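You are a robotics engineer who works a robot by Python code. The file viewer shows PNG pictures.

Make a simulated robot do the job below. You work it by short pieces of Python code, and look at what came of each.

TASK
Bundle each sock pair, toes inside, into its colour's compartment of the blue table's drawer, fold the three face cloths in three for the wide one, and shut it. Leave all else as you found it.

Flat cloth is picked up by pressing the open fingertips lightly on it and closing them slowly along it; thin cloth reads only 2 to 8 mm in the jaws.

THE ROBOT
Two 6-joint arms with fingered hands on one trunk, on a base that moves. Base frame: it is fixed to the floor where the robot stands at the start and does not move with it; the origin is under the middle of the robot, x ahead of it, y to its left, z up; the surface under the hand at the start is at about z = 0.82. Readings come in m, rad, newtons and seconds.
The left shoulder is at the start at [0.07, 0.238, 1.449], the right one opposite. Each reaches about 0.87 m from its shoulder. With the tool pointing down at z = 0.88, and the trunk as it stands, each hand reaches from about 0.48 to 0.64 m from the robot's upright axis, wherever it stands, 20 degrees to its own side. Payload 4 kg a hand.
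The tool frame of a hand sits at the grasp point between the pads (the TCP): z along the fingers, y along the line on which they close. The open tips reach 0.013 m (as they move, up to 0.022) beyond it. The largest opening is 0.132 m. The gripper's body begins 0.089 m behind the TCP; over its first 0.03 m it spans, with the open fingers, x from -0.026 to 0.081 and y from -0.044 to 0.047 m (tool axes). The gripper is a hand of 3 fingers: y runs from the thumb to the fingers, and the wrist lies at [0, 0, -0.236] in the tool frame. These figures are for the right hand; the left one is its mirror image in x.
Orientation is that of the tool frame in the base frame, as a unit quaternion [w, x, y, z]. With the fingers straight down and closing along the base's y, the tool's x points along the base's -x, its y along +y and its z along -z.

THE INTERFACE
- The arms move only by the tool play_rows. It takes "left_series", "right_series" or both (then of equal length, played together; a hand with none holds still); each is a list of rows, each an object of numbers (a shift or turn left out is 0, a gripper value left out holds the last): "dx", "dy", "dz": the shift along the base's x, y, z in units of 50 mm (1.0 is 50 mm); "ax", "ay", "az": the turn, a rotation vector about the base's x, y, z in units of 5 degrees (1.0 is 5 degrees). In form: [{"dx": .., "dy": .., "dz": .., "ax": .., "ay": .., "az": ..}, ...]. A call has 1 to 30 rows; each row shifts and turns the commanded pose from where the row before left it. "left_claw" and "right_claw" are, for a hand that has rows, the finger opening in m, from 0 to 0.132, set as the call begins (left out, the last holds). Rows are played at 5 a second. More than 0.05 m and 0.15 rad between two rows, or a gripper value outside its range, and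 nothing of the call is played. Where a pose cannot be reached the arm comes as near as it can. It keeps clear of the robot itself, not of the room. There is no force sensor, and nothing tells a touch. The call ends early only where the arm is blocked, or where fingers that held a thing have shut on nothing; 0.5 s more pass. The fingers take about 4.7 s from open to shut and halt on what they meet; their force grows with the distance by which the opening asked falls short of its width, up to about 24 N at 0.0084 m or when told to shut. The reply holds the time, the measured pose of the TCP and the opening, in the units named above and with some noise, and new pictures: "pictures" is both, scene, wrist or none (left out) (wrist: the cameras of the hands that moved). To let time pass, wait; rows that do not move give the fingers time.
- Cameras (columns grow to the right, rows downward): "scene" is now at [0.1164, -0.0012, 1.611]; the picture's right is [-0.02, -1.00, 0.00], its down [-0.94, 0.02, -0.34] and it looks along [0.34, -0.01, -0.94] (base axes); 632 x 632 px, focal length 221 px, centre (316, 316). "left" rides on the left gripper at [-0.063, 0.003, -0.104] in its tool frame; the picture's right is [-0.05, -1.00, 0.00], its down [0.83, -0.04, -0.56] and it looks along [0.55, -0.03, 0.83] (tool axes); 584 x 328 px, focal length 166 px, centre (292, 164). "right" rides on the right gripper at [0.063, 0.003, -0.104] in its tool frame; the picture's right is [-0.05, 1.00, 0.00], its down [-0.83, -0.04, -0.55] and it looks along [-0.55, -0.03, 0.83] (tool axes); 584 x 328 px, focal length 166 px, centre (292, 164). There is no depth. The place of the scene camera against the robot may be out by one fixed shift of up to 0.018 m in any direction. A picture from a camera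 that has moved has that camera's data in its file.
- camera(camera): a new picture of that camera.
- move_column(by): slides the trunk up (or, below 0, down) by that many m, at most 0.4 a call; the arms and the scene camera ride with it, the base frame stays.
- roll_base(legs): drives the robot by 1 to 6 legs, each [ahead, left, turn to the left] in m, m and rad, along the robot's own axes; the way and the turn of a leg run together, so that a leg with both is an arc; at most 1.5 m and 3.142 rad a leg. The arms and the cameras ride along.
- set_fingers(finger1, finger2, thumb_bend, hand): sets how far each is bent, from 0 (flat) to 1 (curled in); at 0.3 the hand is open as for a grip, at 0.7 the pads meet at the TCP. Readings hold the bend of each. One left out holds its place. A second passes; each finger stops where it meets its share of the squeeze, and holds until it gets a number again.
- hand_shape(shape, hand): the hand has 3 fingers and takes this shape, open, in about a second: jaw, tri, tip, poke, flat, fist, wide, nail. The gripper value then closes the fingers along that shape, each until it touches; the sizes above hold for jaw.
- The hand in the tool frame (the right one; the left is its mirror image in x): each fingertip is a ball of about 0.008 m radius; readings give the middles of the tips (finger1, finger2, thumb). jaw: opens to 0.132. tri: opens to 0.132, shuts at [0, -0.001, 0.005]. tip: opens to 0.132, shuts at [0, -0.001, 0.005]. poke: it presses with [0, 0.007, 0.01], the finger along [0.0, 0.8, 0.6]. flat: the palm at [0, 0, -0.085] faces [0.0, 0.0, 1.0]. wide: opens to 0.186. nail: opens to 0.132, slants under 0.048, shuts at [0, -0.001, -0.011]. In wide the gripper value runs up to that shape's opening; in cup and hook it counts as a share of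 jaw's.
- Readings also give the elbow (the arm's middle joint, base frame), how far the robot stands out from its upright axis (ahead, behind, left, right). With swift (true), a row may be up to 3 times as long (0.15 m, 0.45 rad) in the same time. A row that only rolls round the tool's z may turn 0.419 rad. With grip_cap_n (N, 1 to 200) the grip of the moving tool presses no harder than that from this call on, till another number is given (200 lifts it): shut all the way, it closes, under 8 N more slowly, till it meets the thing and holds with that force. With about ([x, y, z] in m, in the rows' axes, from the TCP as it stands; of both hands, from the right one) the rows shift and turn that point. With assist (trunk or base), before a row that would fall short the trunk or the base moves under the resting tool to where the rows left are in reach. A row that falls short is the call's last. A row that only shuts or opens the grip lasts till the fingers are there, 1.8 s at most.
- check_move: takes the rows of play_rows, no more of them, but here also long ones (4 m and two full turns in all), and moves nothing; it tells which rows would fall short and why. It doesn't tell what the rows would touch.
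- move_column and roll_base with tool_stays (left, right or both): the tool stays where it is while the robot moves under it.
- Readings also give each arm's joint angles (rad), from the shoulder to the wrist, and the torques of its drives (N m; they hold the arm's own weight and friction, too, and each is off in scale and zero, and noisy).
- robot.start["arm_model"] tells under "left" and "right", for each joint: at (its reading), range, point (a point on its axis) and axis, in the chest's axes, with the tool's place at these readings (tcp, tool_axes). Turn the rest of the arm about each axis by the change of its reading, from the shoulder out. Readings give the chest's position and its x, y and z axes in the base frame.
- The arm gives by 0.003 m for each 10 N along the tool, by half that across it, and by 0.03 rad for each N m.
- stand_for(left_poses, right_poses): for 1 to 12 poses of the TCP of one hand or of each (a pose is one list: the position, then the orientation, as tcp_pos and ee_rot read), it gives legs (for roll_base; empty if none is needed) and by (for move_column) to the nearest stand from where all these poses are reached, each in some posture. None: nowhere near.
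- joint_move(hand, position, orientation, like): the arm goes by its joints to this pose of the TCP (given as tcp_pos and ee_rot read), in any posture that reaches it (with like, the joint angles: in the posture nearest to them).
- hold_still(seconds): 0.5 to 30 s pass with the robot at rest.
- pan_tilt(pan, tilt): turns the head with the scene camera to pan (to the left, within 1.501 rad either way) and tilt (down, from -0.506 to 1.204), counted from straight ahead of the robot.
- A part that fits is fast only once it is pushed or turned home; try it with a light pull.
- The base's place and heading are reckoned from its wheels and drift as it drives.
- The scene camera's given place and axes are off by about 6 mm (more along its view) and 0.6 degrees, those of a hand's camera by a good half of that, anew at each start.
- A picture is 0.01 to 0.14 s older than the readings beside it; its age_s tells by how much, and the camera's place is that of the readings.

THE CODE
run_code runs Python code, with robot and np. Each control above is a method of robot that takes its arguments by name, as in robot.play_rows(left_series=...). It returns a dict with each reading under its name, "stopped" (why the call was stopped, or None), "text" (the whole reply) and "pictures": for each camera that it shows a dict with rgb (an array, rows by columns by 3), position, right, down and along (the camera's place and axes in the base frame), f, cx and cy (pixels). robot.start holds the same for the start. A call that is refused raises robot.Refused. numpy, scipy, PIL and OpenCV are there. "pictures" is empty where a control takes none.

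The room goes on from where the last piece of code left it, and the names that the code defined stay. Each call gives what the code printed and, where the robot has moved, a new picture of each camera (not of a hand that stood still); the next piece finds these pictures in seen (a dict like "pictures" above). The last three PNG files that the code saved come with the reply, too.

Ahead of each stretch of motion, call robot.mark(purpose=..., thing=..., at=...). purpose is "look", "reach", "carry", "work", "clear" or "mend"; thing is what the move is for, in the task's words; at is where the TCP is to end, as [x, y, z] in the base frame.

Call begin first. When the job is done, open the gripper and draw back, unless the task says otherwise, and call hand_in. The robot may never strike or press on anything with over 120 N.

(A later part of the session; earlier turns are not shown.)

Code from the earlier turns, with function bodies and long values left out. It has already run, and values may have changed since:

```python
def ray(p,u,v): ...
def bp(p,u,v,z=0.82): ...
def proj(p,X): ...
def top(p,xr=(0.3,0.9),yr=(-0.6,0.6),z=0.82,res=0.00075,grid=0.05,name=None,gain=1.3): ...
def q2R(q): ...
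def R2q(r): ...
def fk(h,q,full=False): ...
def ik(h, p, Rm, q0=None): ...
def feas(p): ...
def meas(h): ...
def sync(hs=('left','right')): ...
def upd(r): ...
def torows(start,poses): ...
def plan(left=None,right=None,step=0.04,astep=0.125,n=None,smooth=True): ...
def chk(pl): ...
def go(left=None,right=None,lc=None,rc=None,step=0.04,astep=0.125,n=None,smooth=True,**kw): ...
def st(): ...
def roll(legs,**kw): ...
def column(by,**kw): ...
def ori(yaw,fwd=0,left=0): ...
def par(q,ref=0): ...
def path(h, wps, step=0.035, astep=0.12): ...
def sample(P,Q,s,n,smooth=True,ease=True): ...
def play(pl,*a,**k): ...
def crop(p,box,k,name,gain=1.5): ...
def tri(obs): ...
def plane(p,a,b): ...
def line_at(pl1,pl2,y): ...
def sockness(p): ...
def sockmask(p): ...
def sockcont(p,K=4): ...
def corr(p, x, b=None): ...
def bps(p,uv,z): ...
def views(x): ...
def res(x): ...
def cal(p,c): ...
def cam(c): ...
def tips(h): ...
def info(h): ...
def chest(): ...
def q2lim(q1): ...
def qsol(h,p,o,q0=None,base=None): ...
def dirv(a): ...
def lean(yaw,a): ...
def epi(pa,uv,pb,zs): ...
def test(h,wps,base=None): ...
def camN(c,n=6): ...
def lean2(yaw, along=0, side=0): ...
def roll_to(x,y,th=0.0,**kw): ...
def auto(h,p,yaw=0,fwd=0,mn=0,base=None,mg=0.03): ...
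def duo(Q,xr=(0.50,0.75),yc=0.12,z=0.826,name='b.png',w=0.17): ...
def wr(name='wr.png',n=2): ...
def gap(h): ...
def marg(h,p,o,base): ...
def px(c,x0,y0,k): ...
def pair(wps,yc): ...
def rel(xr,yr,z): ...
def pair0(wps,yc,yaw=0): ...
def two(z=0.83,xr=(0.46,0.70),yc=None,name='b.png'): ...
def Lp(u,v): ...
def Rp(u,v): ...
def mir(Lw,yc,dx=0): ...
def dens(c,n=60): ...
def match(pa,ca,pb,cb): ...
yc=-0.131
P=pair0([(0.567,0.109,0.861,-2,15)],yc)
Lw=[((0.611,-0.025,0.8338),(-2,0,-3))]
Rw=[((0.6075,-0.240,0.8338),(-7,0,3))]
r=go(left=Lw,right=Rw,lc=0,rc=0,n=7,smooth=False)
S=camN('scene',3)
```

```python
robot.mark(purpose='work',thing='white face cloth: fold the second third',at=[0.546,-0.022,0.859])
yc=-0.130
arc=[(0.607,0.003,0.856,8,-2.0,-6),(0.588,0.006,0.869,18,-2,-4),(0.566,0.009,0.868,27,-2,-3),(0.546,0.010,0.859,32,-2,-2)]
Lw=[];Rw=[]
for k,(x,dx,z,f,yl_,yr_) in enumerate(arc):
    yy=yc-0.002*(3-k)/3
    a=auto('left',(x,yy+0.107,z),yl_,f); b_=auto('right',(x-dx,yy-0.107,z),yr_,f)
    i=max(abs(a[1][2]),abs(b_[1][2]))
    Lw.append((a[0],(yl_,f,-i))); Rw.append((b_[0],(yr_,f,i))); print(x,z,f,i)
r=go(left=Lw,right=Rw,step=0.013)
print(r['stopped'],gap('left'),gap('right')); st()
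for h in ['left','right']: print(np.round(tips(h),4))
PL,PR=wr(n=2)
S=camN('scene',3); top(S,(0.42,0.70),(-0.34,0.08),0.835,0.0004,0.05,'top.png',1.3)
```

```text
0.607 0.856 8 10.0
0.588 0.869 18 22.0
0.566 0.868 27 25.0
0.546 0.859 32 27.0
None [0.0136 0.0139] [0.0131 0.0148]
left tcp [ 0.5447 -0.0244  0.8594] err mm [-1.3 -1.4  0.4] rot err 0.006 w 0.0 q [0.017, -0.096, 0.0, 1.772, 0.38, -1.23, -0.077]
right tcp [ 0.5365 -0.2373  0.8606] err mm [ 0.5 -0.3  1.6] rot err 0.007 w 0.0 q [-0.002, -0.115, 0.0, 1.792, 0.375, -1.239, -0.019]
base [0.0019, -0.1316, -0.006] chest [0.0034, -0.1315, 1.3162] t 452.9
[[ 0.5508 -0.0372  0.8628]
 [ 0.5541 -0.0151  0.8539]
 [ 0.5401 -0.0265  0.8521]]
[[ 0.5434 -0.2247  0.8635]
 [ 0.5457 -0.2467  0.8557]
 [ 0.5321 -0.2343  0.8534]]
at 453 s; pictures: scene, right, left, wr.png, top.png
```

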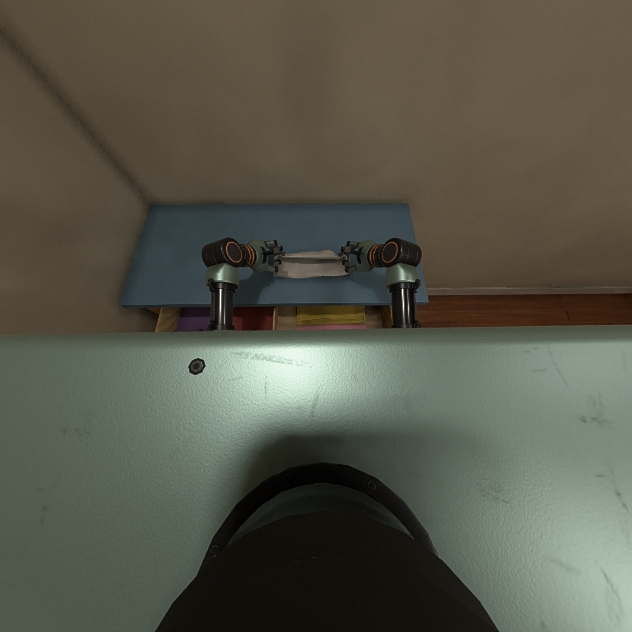

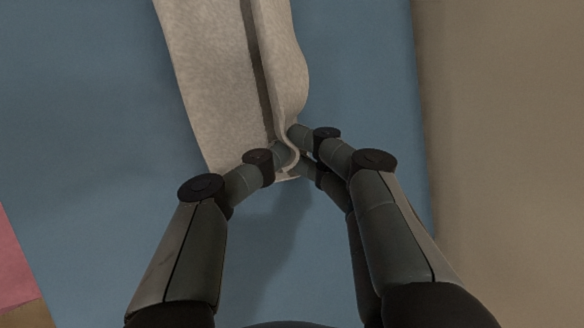

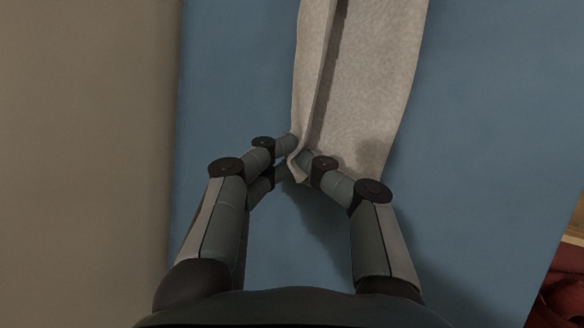

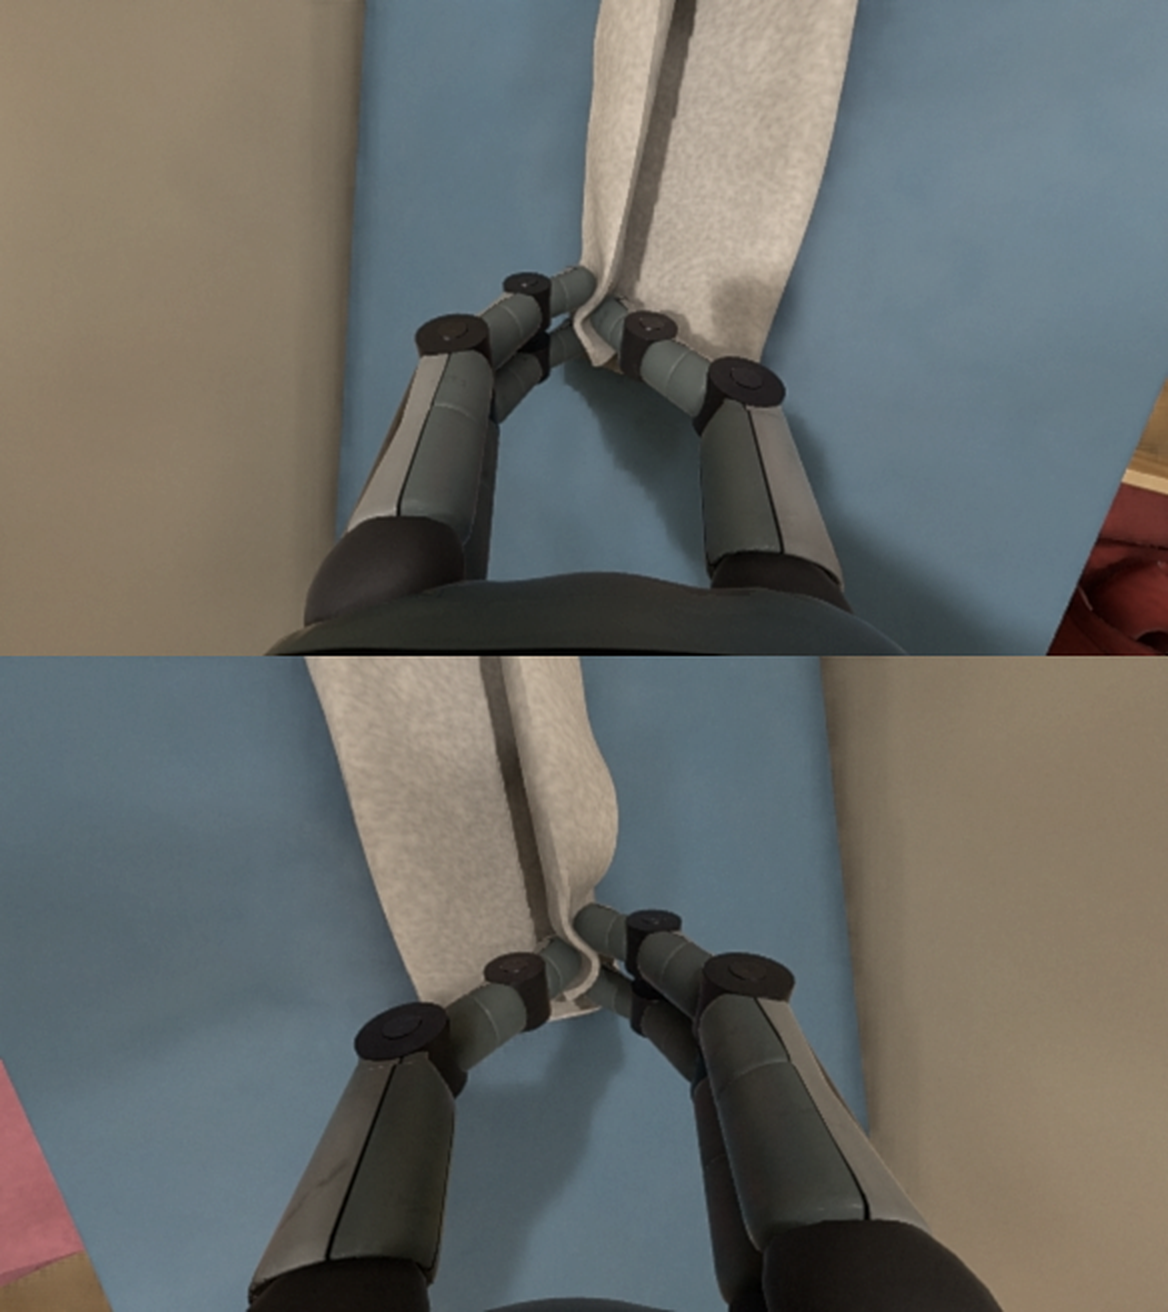

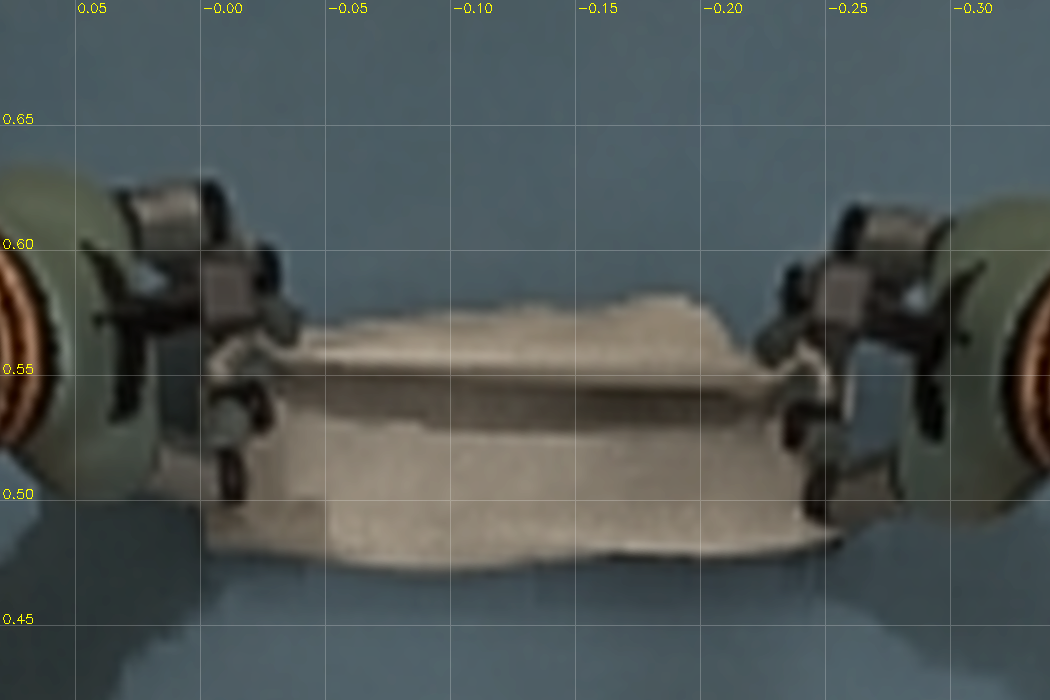

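```python
seq=[(0.5455,0.859,29),(0.545,0.8585,24),(0.544,0.858,18),(0.540,0.857,12),(0.532,0.856,8),(0.521,0.856,6),(0.509,0.856,5),(0.497,0.856,5),(0.485,0.856,5),(0.473,0.856,5),(0.465,0.857,5)]
pl={'left':[],'right':[]}
for k,(x,z,f) in enumerate(seq):
    i=np.interp(k,[0,4,10],[26.5,23,25])
    pL=np.array([x,yc+0.107,z]); pR=np.array([x-0.008,yc-0.107,z])
    print(marg('left',pL,(-2,f,-i),None)[0],marg('right',pR,(-2,f,i),None)[0],end=' | ')
    pl['left'].append((pL,ori(-2,f,-i))); pl['right'].append((pR,ori(-2,f,i)))
r=play(pl,0.034,0.034)
print(r['stopped'],gap('left'),gap('right')); st()
PL,PR=wr(n=2)
S=camN('scene',4); top(S,(0.42,0.70),(-0.34,0.08),0.835,0.0004,0.05,'top.png',1.3)
```

```text
0.068 0.048 | 0.069 0.038 | 0.069 0.039 | 0.07 0.039 | 0.06 0.04 | 0.07 0.04 | 0.07 0.039 | 0.069 0.039 | 0.059 0.039 | 0.059 0.039 | 0.069 0.038 | None [0.0518 0.052 ] [0.0509 0.0516]
left tcp [ 0.464  -0.0243  0.8572] err mm [-1.  -1.3  0.2] rot err 0.006 w 0.035 q [0.098, -0.106, 0.0, 1.791, 0.33, -1.78, 0.061]
right tcp [ 0.4568 -0.2377  0.8577] err mm [-0.2 -0.7  0.7] rot err 0.003 w 0.0346 q [0.082, -0.126, 0.0, 1.808, 0.316, -1.789, 0.12]
base [0.0019, -0.1316, -0.006] chest [0.0037, -0.1315, 1.3162] t 455.6
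at 456 s; pictures: scene, right, left, wr.png, top.png
```

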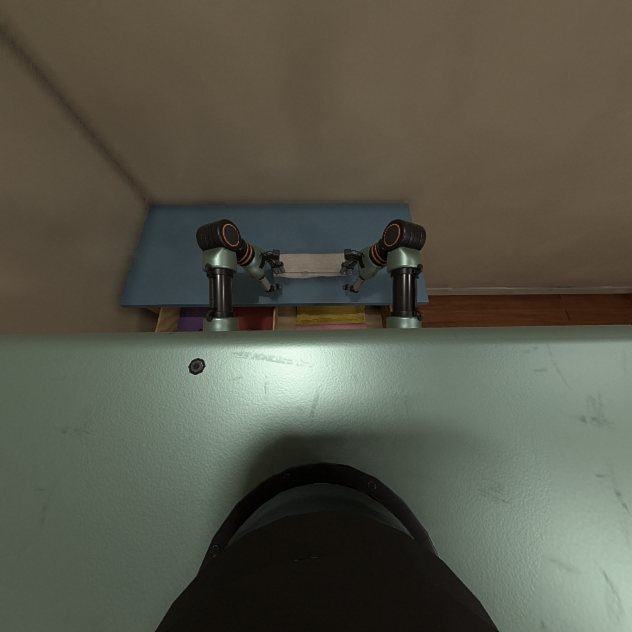

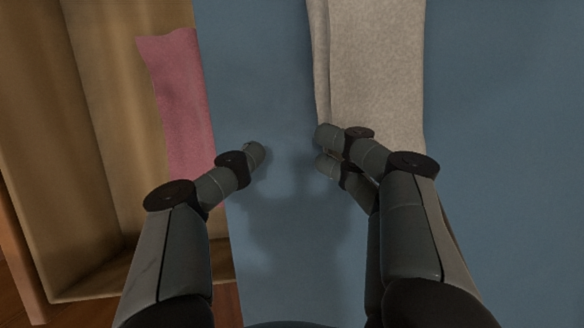

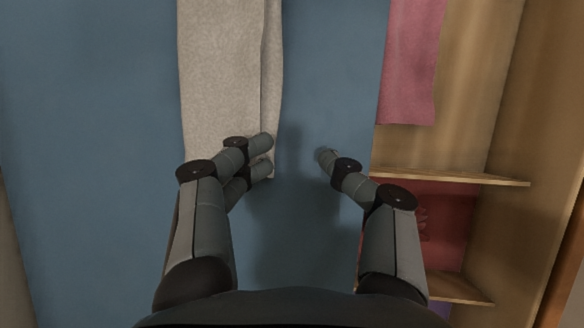

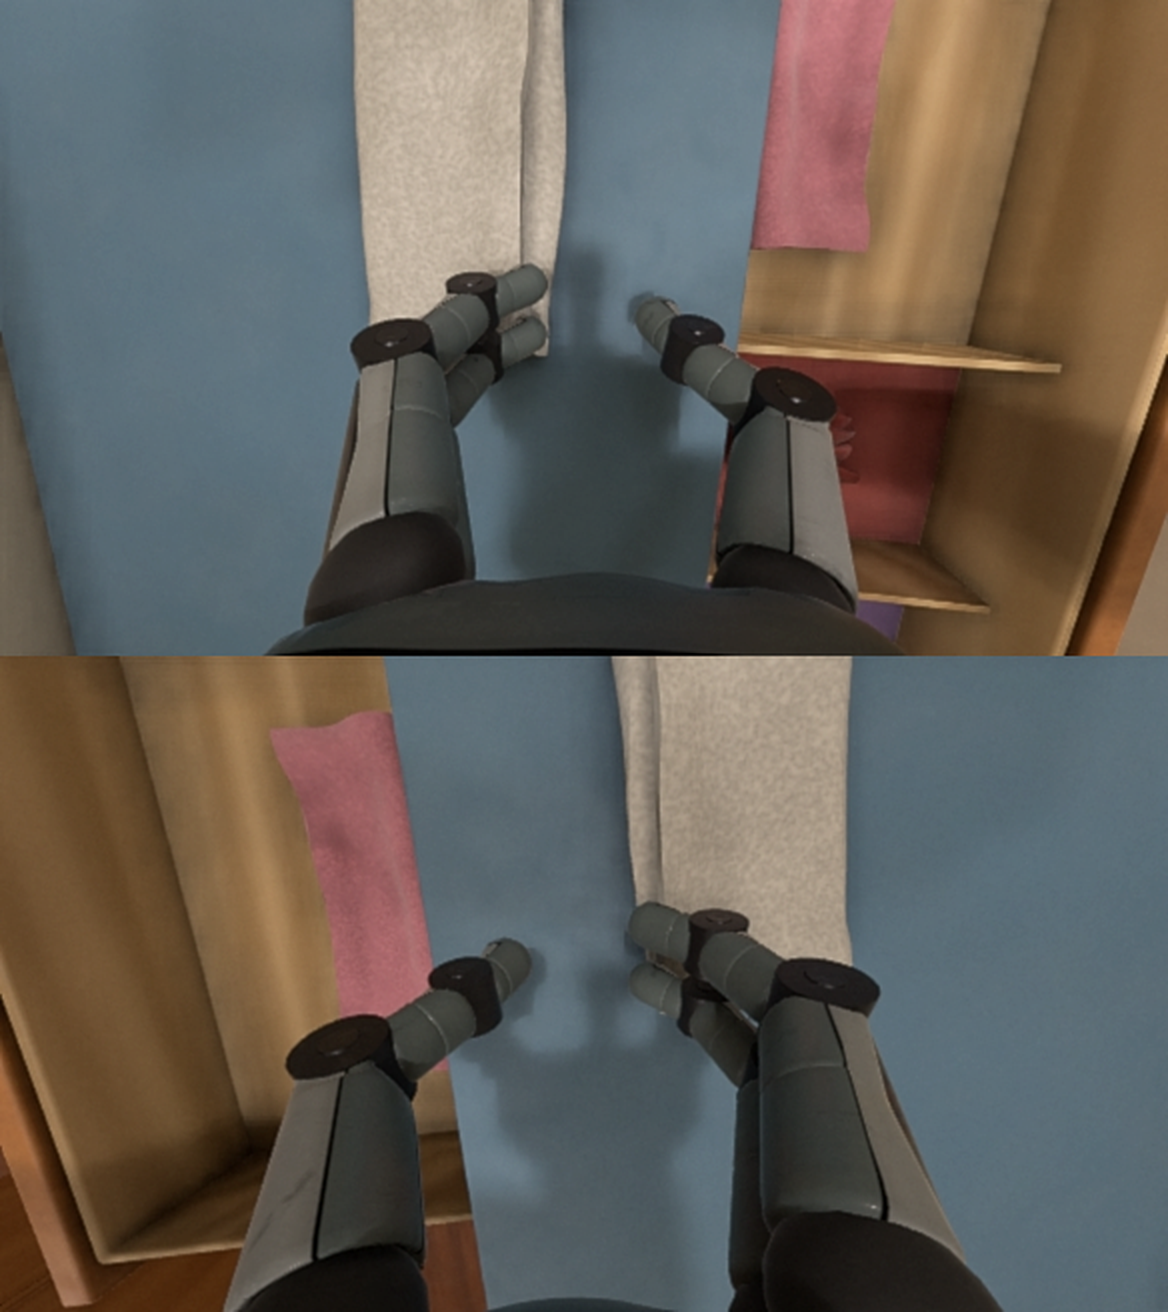

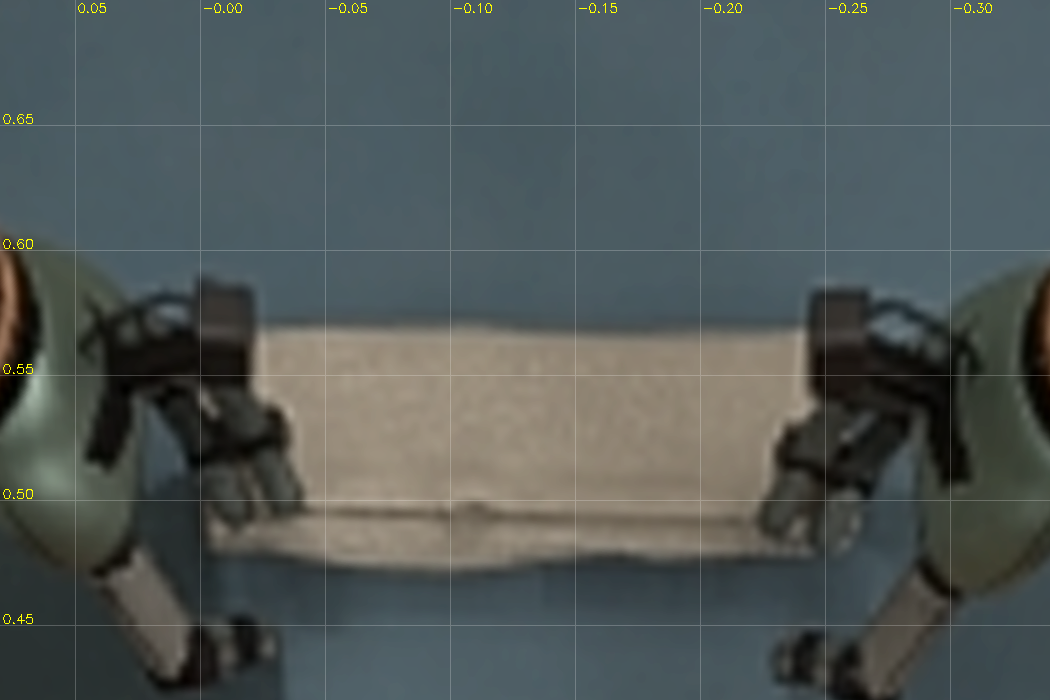

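```python
robot.mark(purpose='reach',thing='white face cloth (folded), both ends',at=[0.528,-0.022,0.8375])
r=roll_to(-0.07,-0.131,0.0,tool_stays='both')
print(r['stopped']); st()
yc=-0.131
Lw=[((0.475,yc+0.108,0.878),(-25,4,-19)),((0.505,yc+0.110,0.882),(-65,2,-14)),((0.527,yc+0.111,0.868),(-90,0,-10))]
Rw=mir(Lw,yc,-0.002)
for (p,o),(p2,o2) in zip(Lw,Rw): print(marg('left',p,o,None),marg('right',p2,o2,None))
r=go(left=Lw,right=Rw,lc=0.046,rc=0.046)
print(r['stopped']); st()
PL,PR=wr(n=3)
two(0.83,(0.44,0.62),yc)
```

```text
None
left tcp [ 0.4675 -0.0246  0.8573] err mm [0. 0. 0.] rot err 0.0 w 0.035 q [0.325, -0.089, 0.0, 1.497, 0.346, -1.709, 0.059]
right tcp [ 0.4595 -0.2386  0.8578] err mm [0. 0. 0.] rot err 0.0 w 0.0346 q [0.3, -0.086, 0.0, 1.531, 0.354, -1.721, 0.134]
base [-0.0667, -0.1288, 0.001] chest [-0.0651, -0.1312, 1.3162] t 457.6
(0.044, 1.49, -1.79, 0.0) (0.041, 1.5, -1.79, 0.0)
(0.064, 1.31, -1.78, 0.0) (0.051, 1.32, -1.79, 0.0)
(0.086, 1.09, -1.71, 0.0) (0.074, 1.1, -1.72, 0.0)
None
left tcp [ 0.5274 -0.0199  0.8676] err mm [ 0.4  0.1 -0.4] rot err 0.008 w 0.0464 q [0.62, -0.175, 0.0, 1.122, 0.037, -1.73, -1.459]
right tcp [ 0.5252 -0.2422  0.8675] err mm [ 0.2 -0.2 -0.5] rot err 0.004 w 0.0464 q [0.607, -0.18, 0.0, 1.138, 0.026, -1.733, -1.468]
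base [-0.0664, -0.1288, 0.001] chest [-0.0631, -0.1312, 1.3161] t 461.4
at 461 s; pictures: scene, right, left, wr.png, b.png
```

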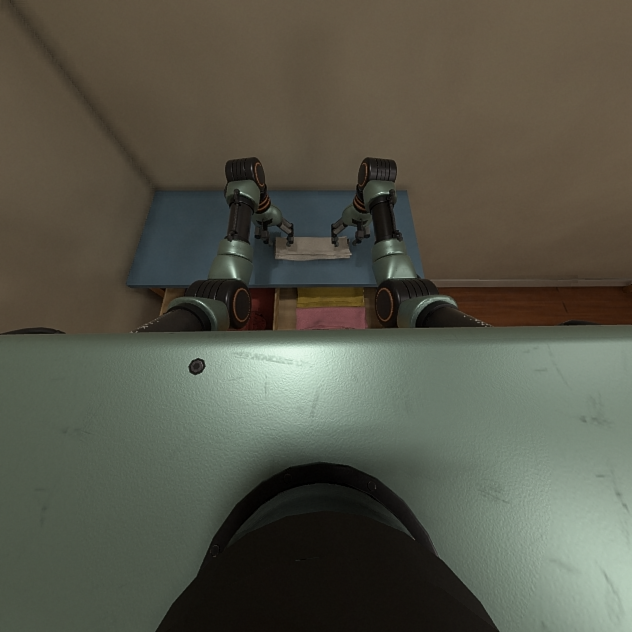

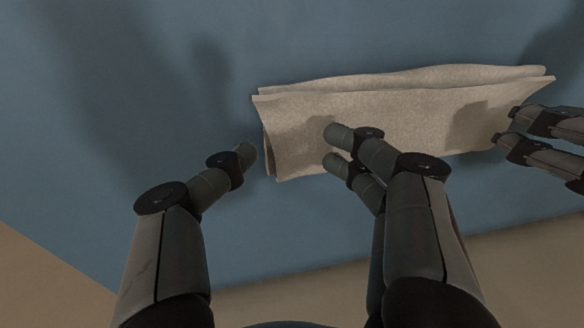

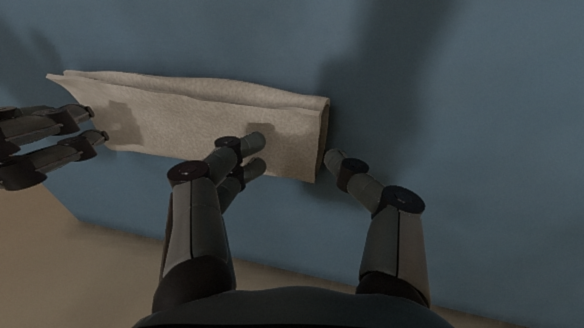

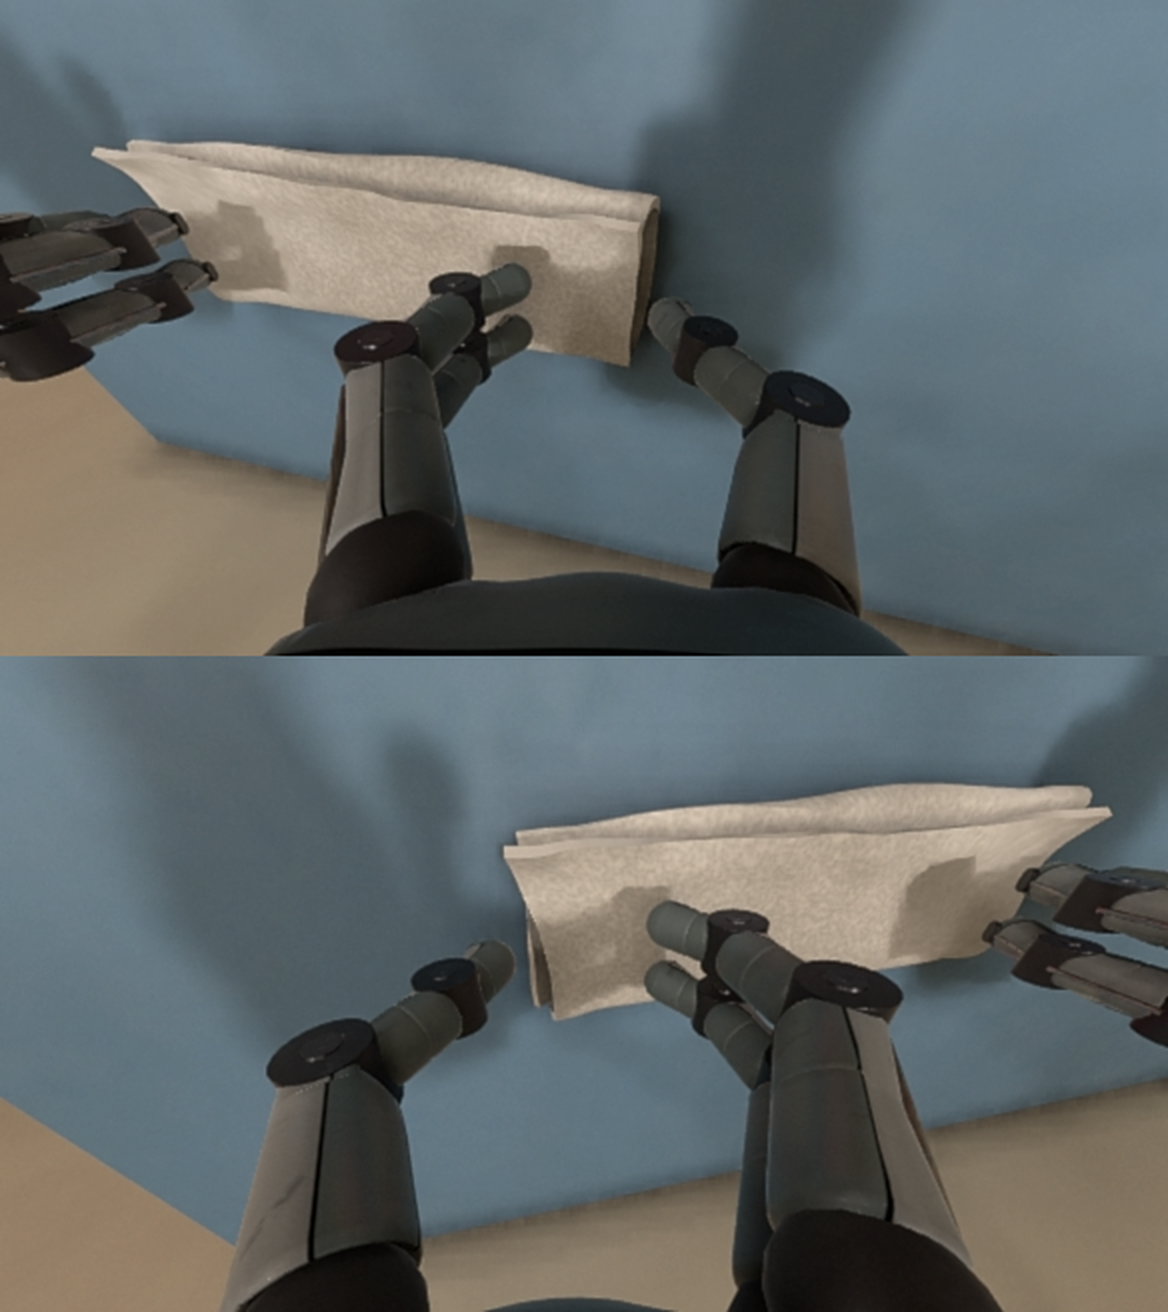

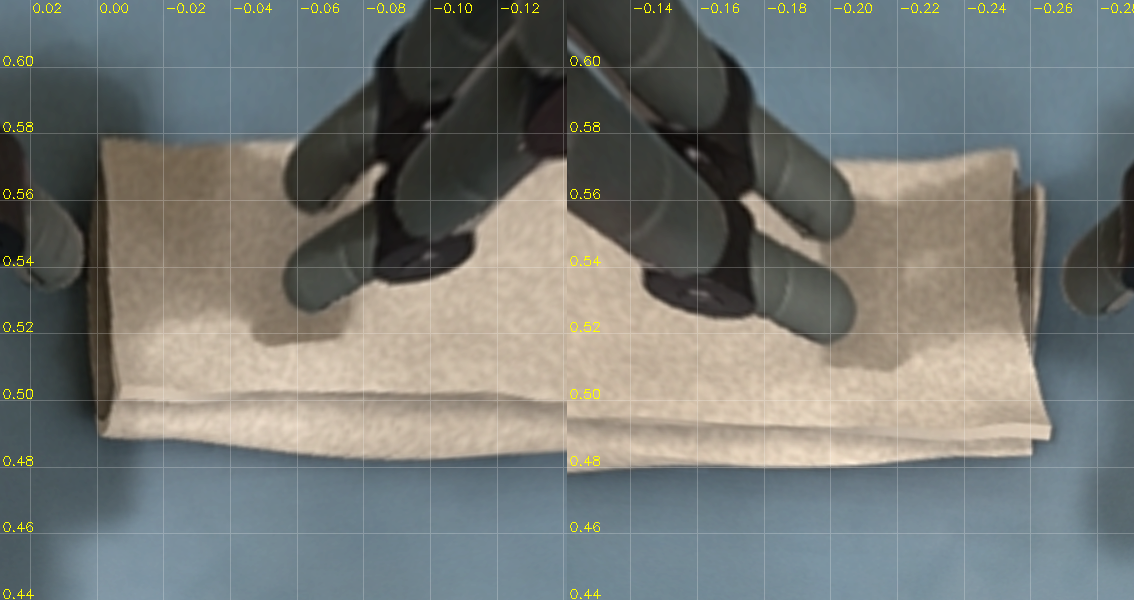

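```python
Lw=[((0.532,-0.020,0.85),(-90,0,-10)),((0.532,-0.020,0.8375),(-90,0,-10))]
Rw=[((0.527,-0.2405,0.85),(90,0,10)),((0.527,-0.2405,0.8375),(90,0,10))]
r=go(left=Lw,right=Rw,step=0.012)
print(r['stopped']); st()
for h in ['left','right']: print(np.round(tips(h),4))
PL,PR=wr('a.png',n=1)
Lw=[((0.532,-0.039,0.8375),(-90,0,-16))]; Rw=[((0.527,-0.2215,0.8375),(90,0,16))]
r=go(left=Lw,right=Rw,lc=0,rc=0,n=8,smooth=False)
print(r['stopped'],gap('left'),gap('right')); st()
if min(gap('left').mean(),gap('right').mean())>0.014:
    robot.mark(purpose='carry',thing='white face cloth (folded) to the wide compartment',at=[0.21,-0.103,0.72])
    yb=-0.130
    Lw=[((0.531,-0.038,0.862),(-90,1,-17)),((0.52,yb+0.093,0.90),(-90,3,-19))]
    Rw=[((0.527,-0.222,0.862),(90,1,17)),((0.52,yb-0.093,0.90),(90,3,19))]
    r=go(left=Lw,right=Rw,step=0.02)
    print(r['stopped'],gap('left'),gap('right')); st()
PL,PR=wr(n=1)
```

```text
None
left tcp [ 0.5329 -0.02    0.8395] err mm [0.9 0.  2. ] rot err 0.007 w 0.0464 q [0.639, -0.164, 0.0, 0.997, 0.045, -1.623, -1.466]
right tcp [ 0.5267 -0.2407  0.8394] err mm [-0.3 -0.2  1.9] rot err 0.004 w 0.0464 q [0.614, -0.173, 0.0, 1.037, 0.033, -1.639, -1.473]
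base [-0.0664, -0.1288, 0.001] chest [-0.0646, -0.1311, 1.3163] t 462.5
[[ 0.5215 -0.0518  0.8399]
 [ 0.5451 -0.0508  0.8405]
 [ 0.5329  0.0116  0.8295]]
[[ 0.5147 -0.2093  0.8396]
 [ 0.5382 -0.2091  0.8394]
 [ 0.527  -0.2714  0.8294]]
None [0.0256 0.026 ] [0.0264 0.0257]
left tcp [ 0.5331 -0.0388  0.8402] err mm [1.1 0.2 2.7] rot err 0.0 w 0.0034 q [0.641, -0.155, 0.0, 0.983, 0.154, -1.6, -1.473]
right tcp [ 0.5269 -0.222   0.8401] err mm [-0.1 -0.5  2.6] rot err 0.005 w 0.0038 q [0.618, -0.161, 0.0, 1.019, 0.15, -1.616, -1.475]
base [-0.0664, -0.1288, 0.001] chest [-0.065, -0.1312, 1.3162] t 464.6
None [0.0198 0.0203] [0.0212 0.021 ]
left tcp [ 0.5208 -0.0373  0.8993] err mm [ 0.8 -0.3 -0.7] rot err 0.007 w 0.0038 q [0.56, -0.155, 0.0, 1.295, 0.197, -1.78, -1.443]
right tcp [ 0.5198 -0.2229  0.9001] err mm [-0.2  0.1  0.1] rot err 0.003 w 0.0038 q [0.555, -0.161, 0.0, 1.304, 0.194, -1.78, -1.445]
base [-0.0664, -0.1288, 0.001] chest [-0.0633, -0.1311, 1.3161] t 466.6
at 467 s; pictures: scene, right, left, a.png, wr.png
```

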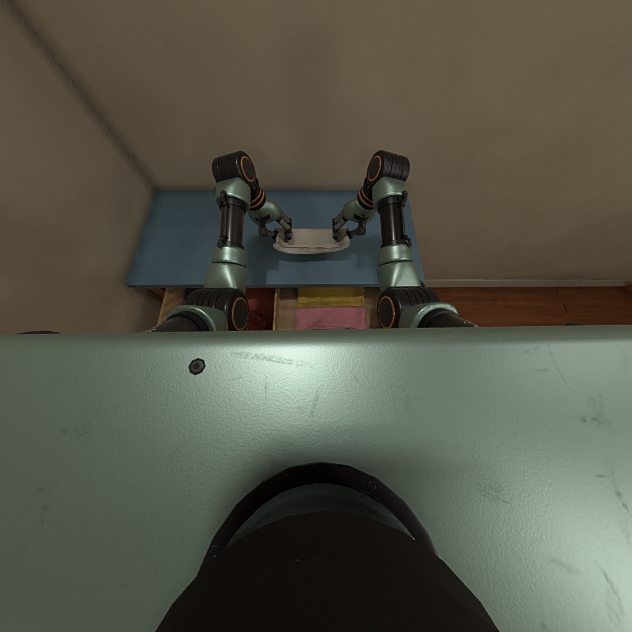

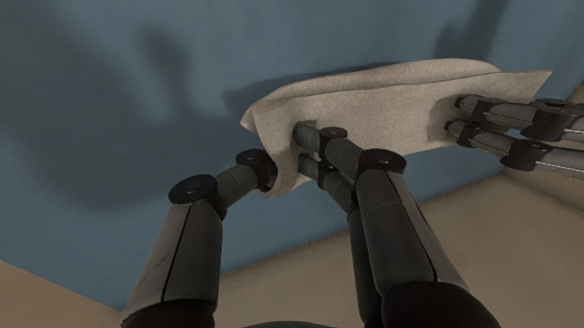

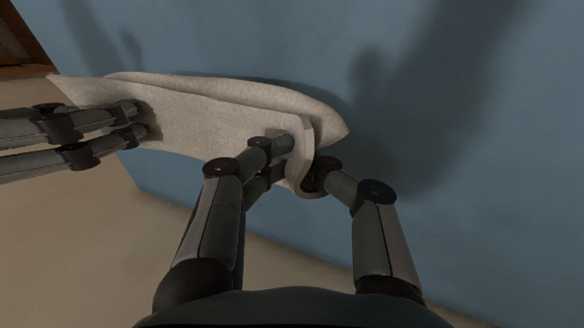

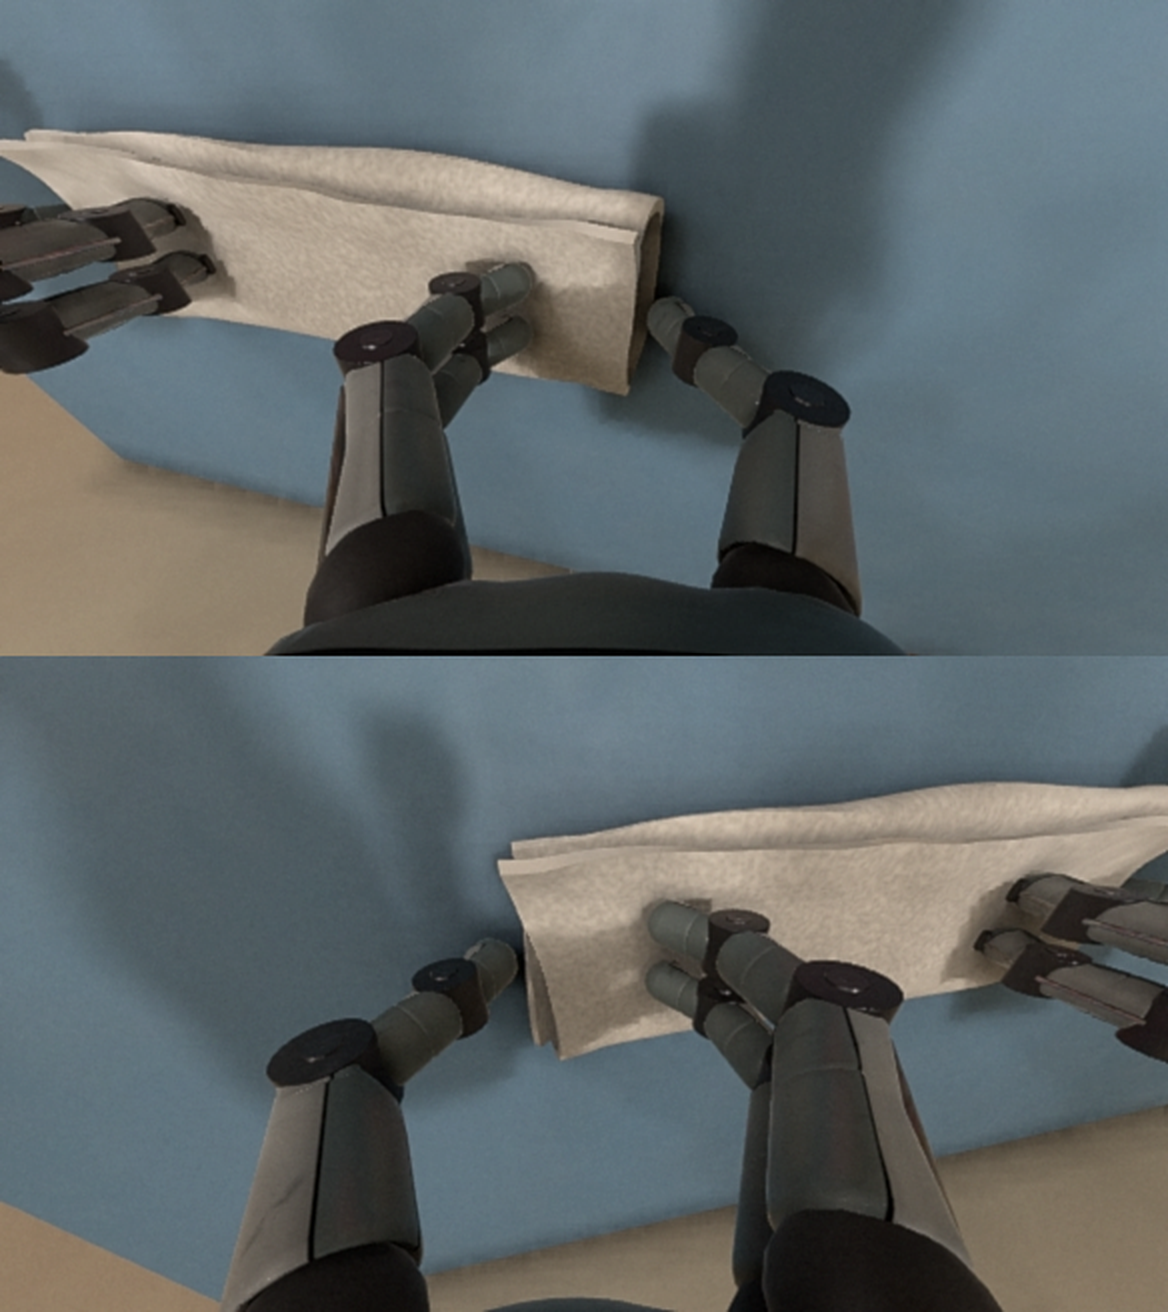

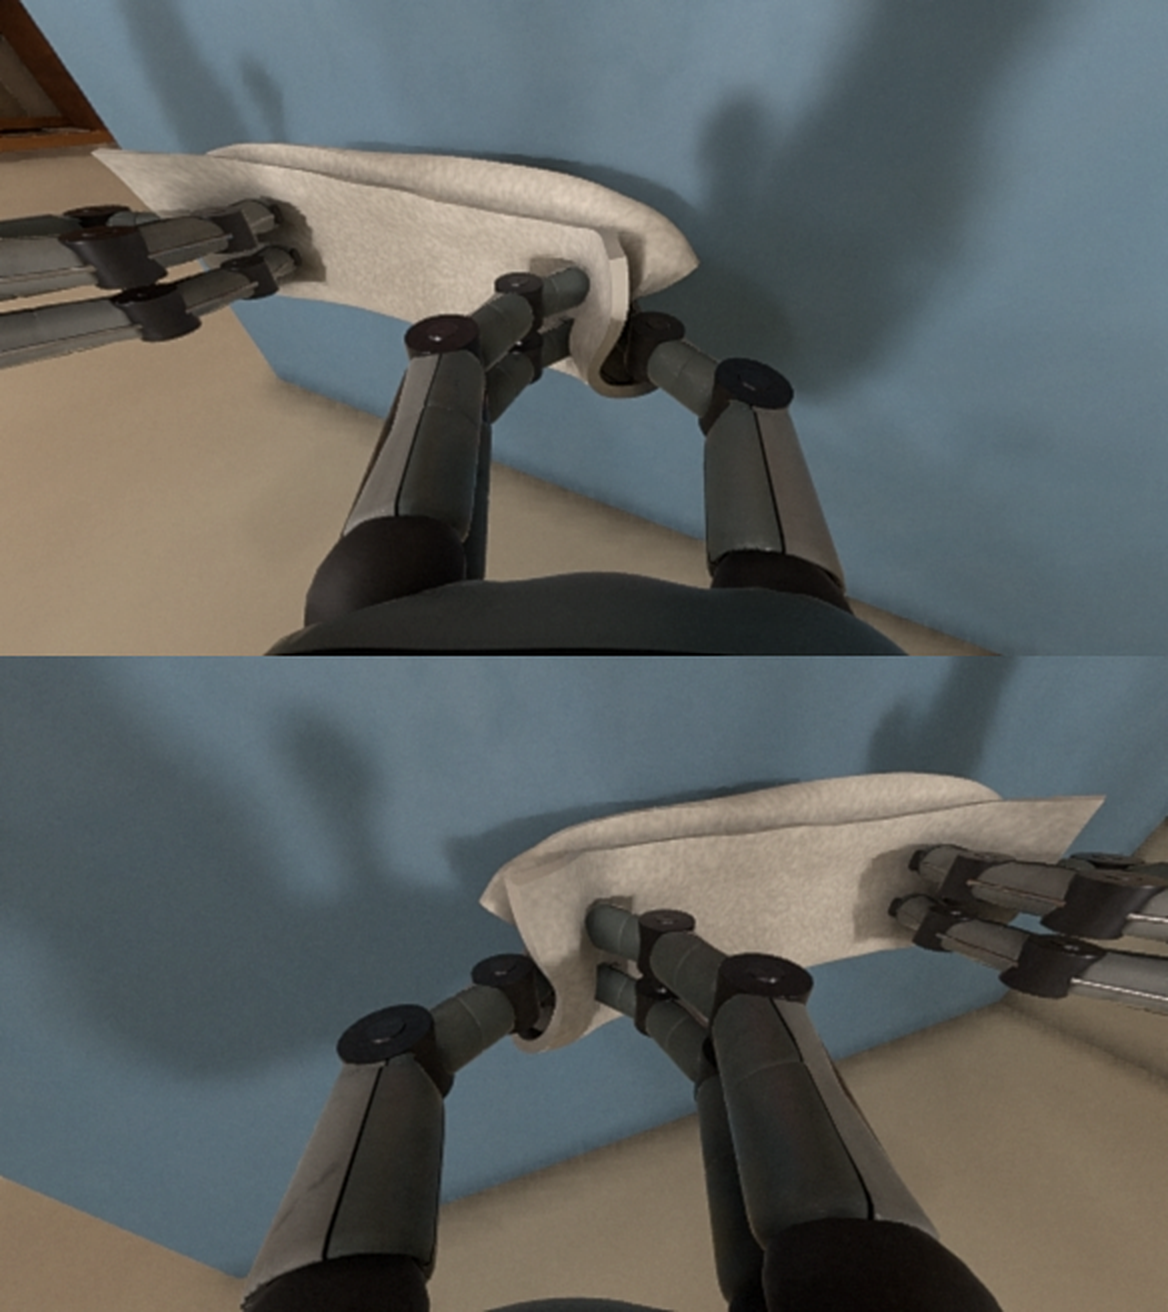

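```python
st()
p=cam('scene')
from PIL import Image
Image.fromarray(p['rgb']).resize((1264,1264)).save('s.png')
```

```text
left tcp [ 0.5208 -0.0373  0.8993] err mm [ 0.8 -0.3 -0.7] rot err 0.007 w 0.0038 q [0.56, -0.155, 0.0, 1.295, 0.197, -1.78, -1.443]
right tcp [ 0.5198 -0.2229  0.9001] err mm [-0.2  0.1  0.1] rot err 0.003 w 0.0038 q [0.555, -0.161, 0.0, 1.304, 0.194, -1.78, -1.445]
base [-0.0664, -0.1288, 0.001] chest [-0.0633, -0.1311, 1.3161] t 466.6
at 467 s; pictures: s.png
```

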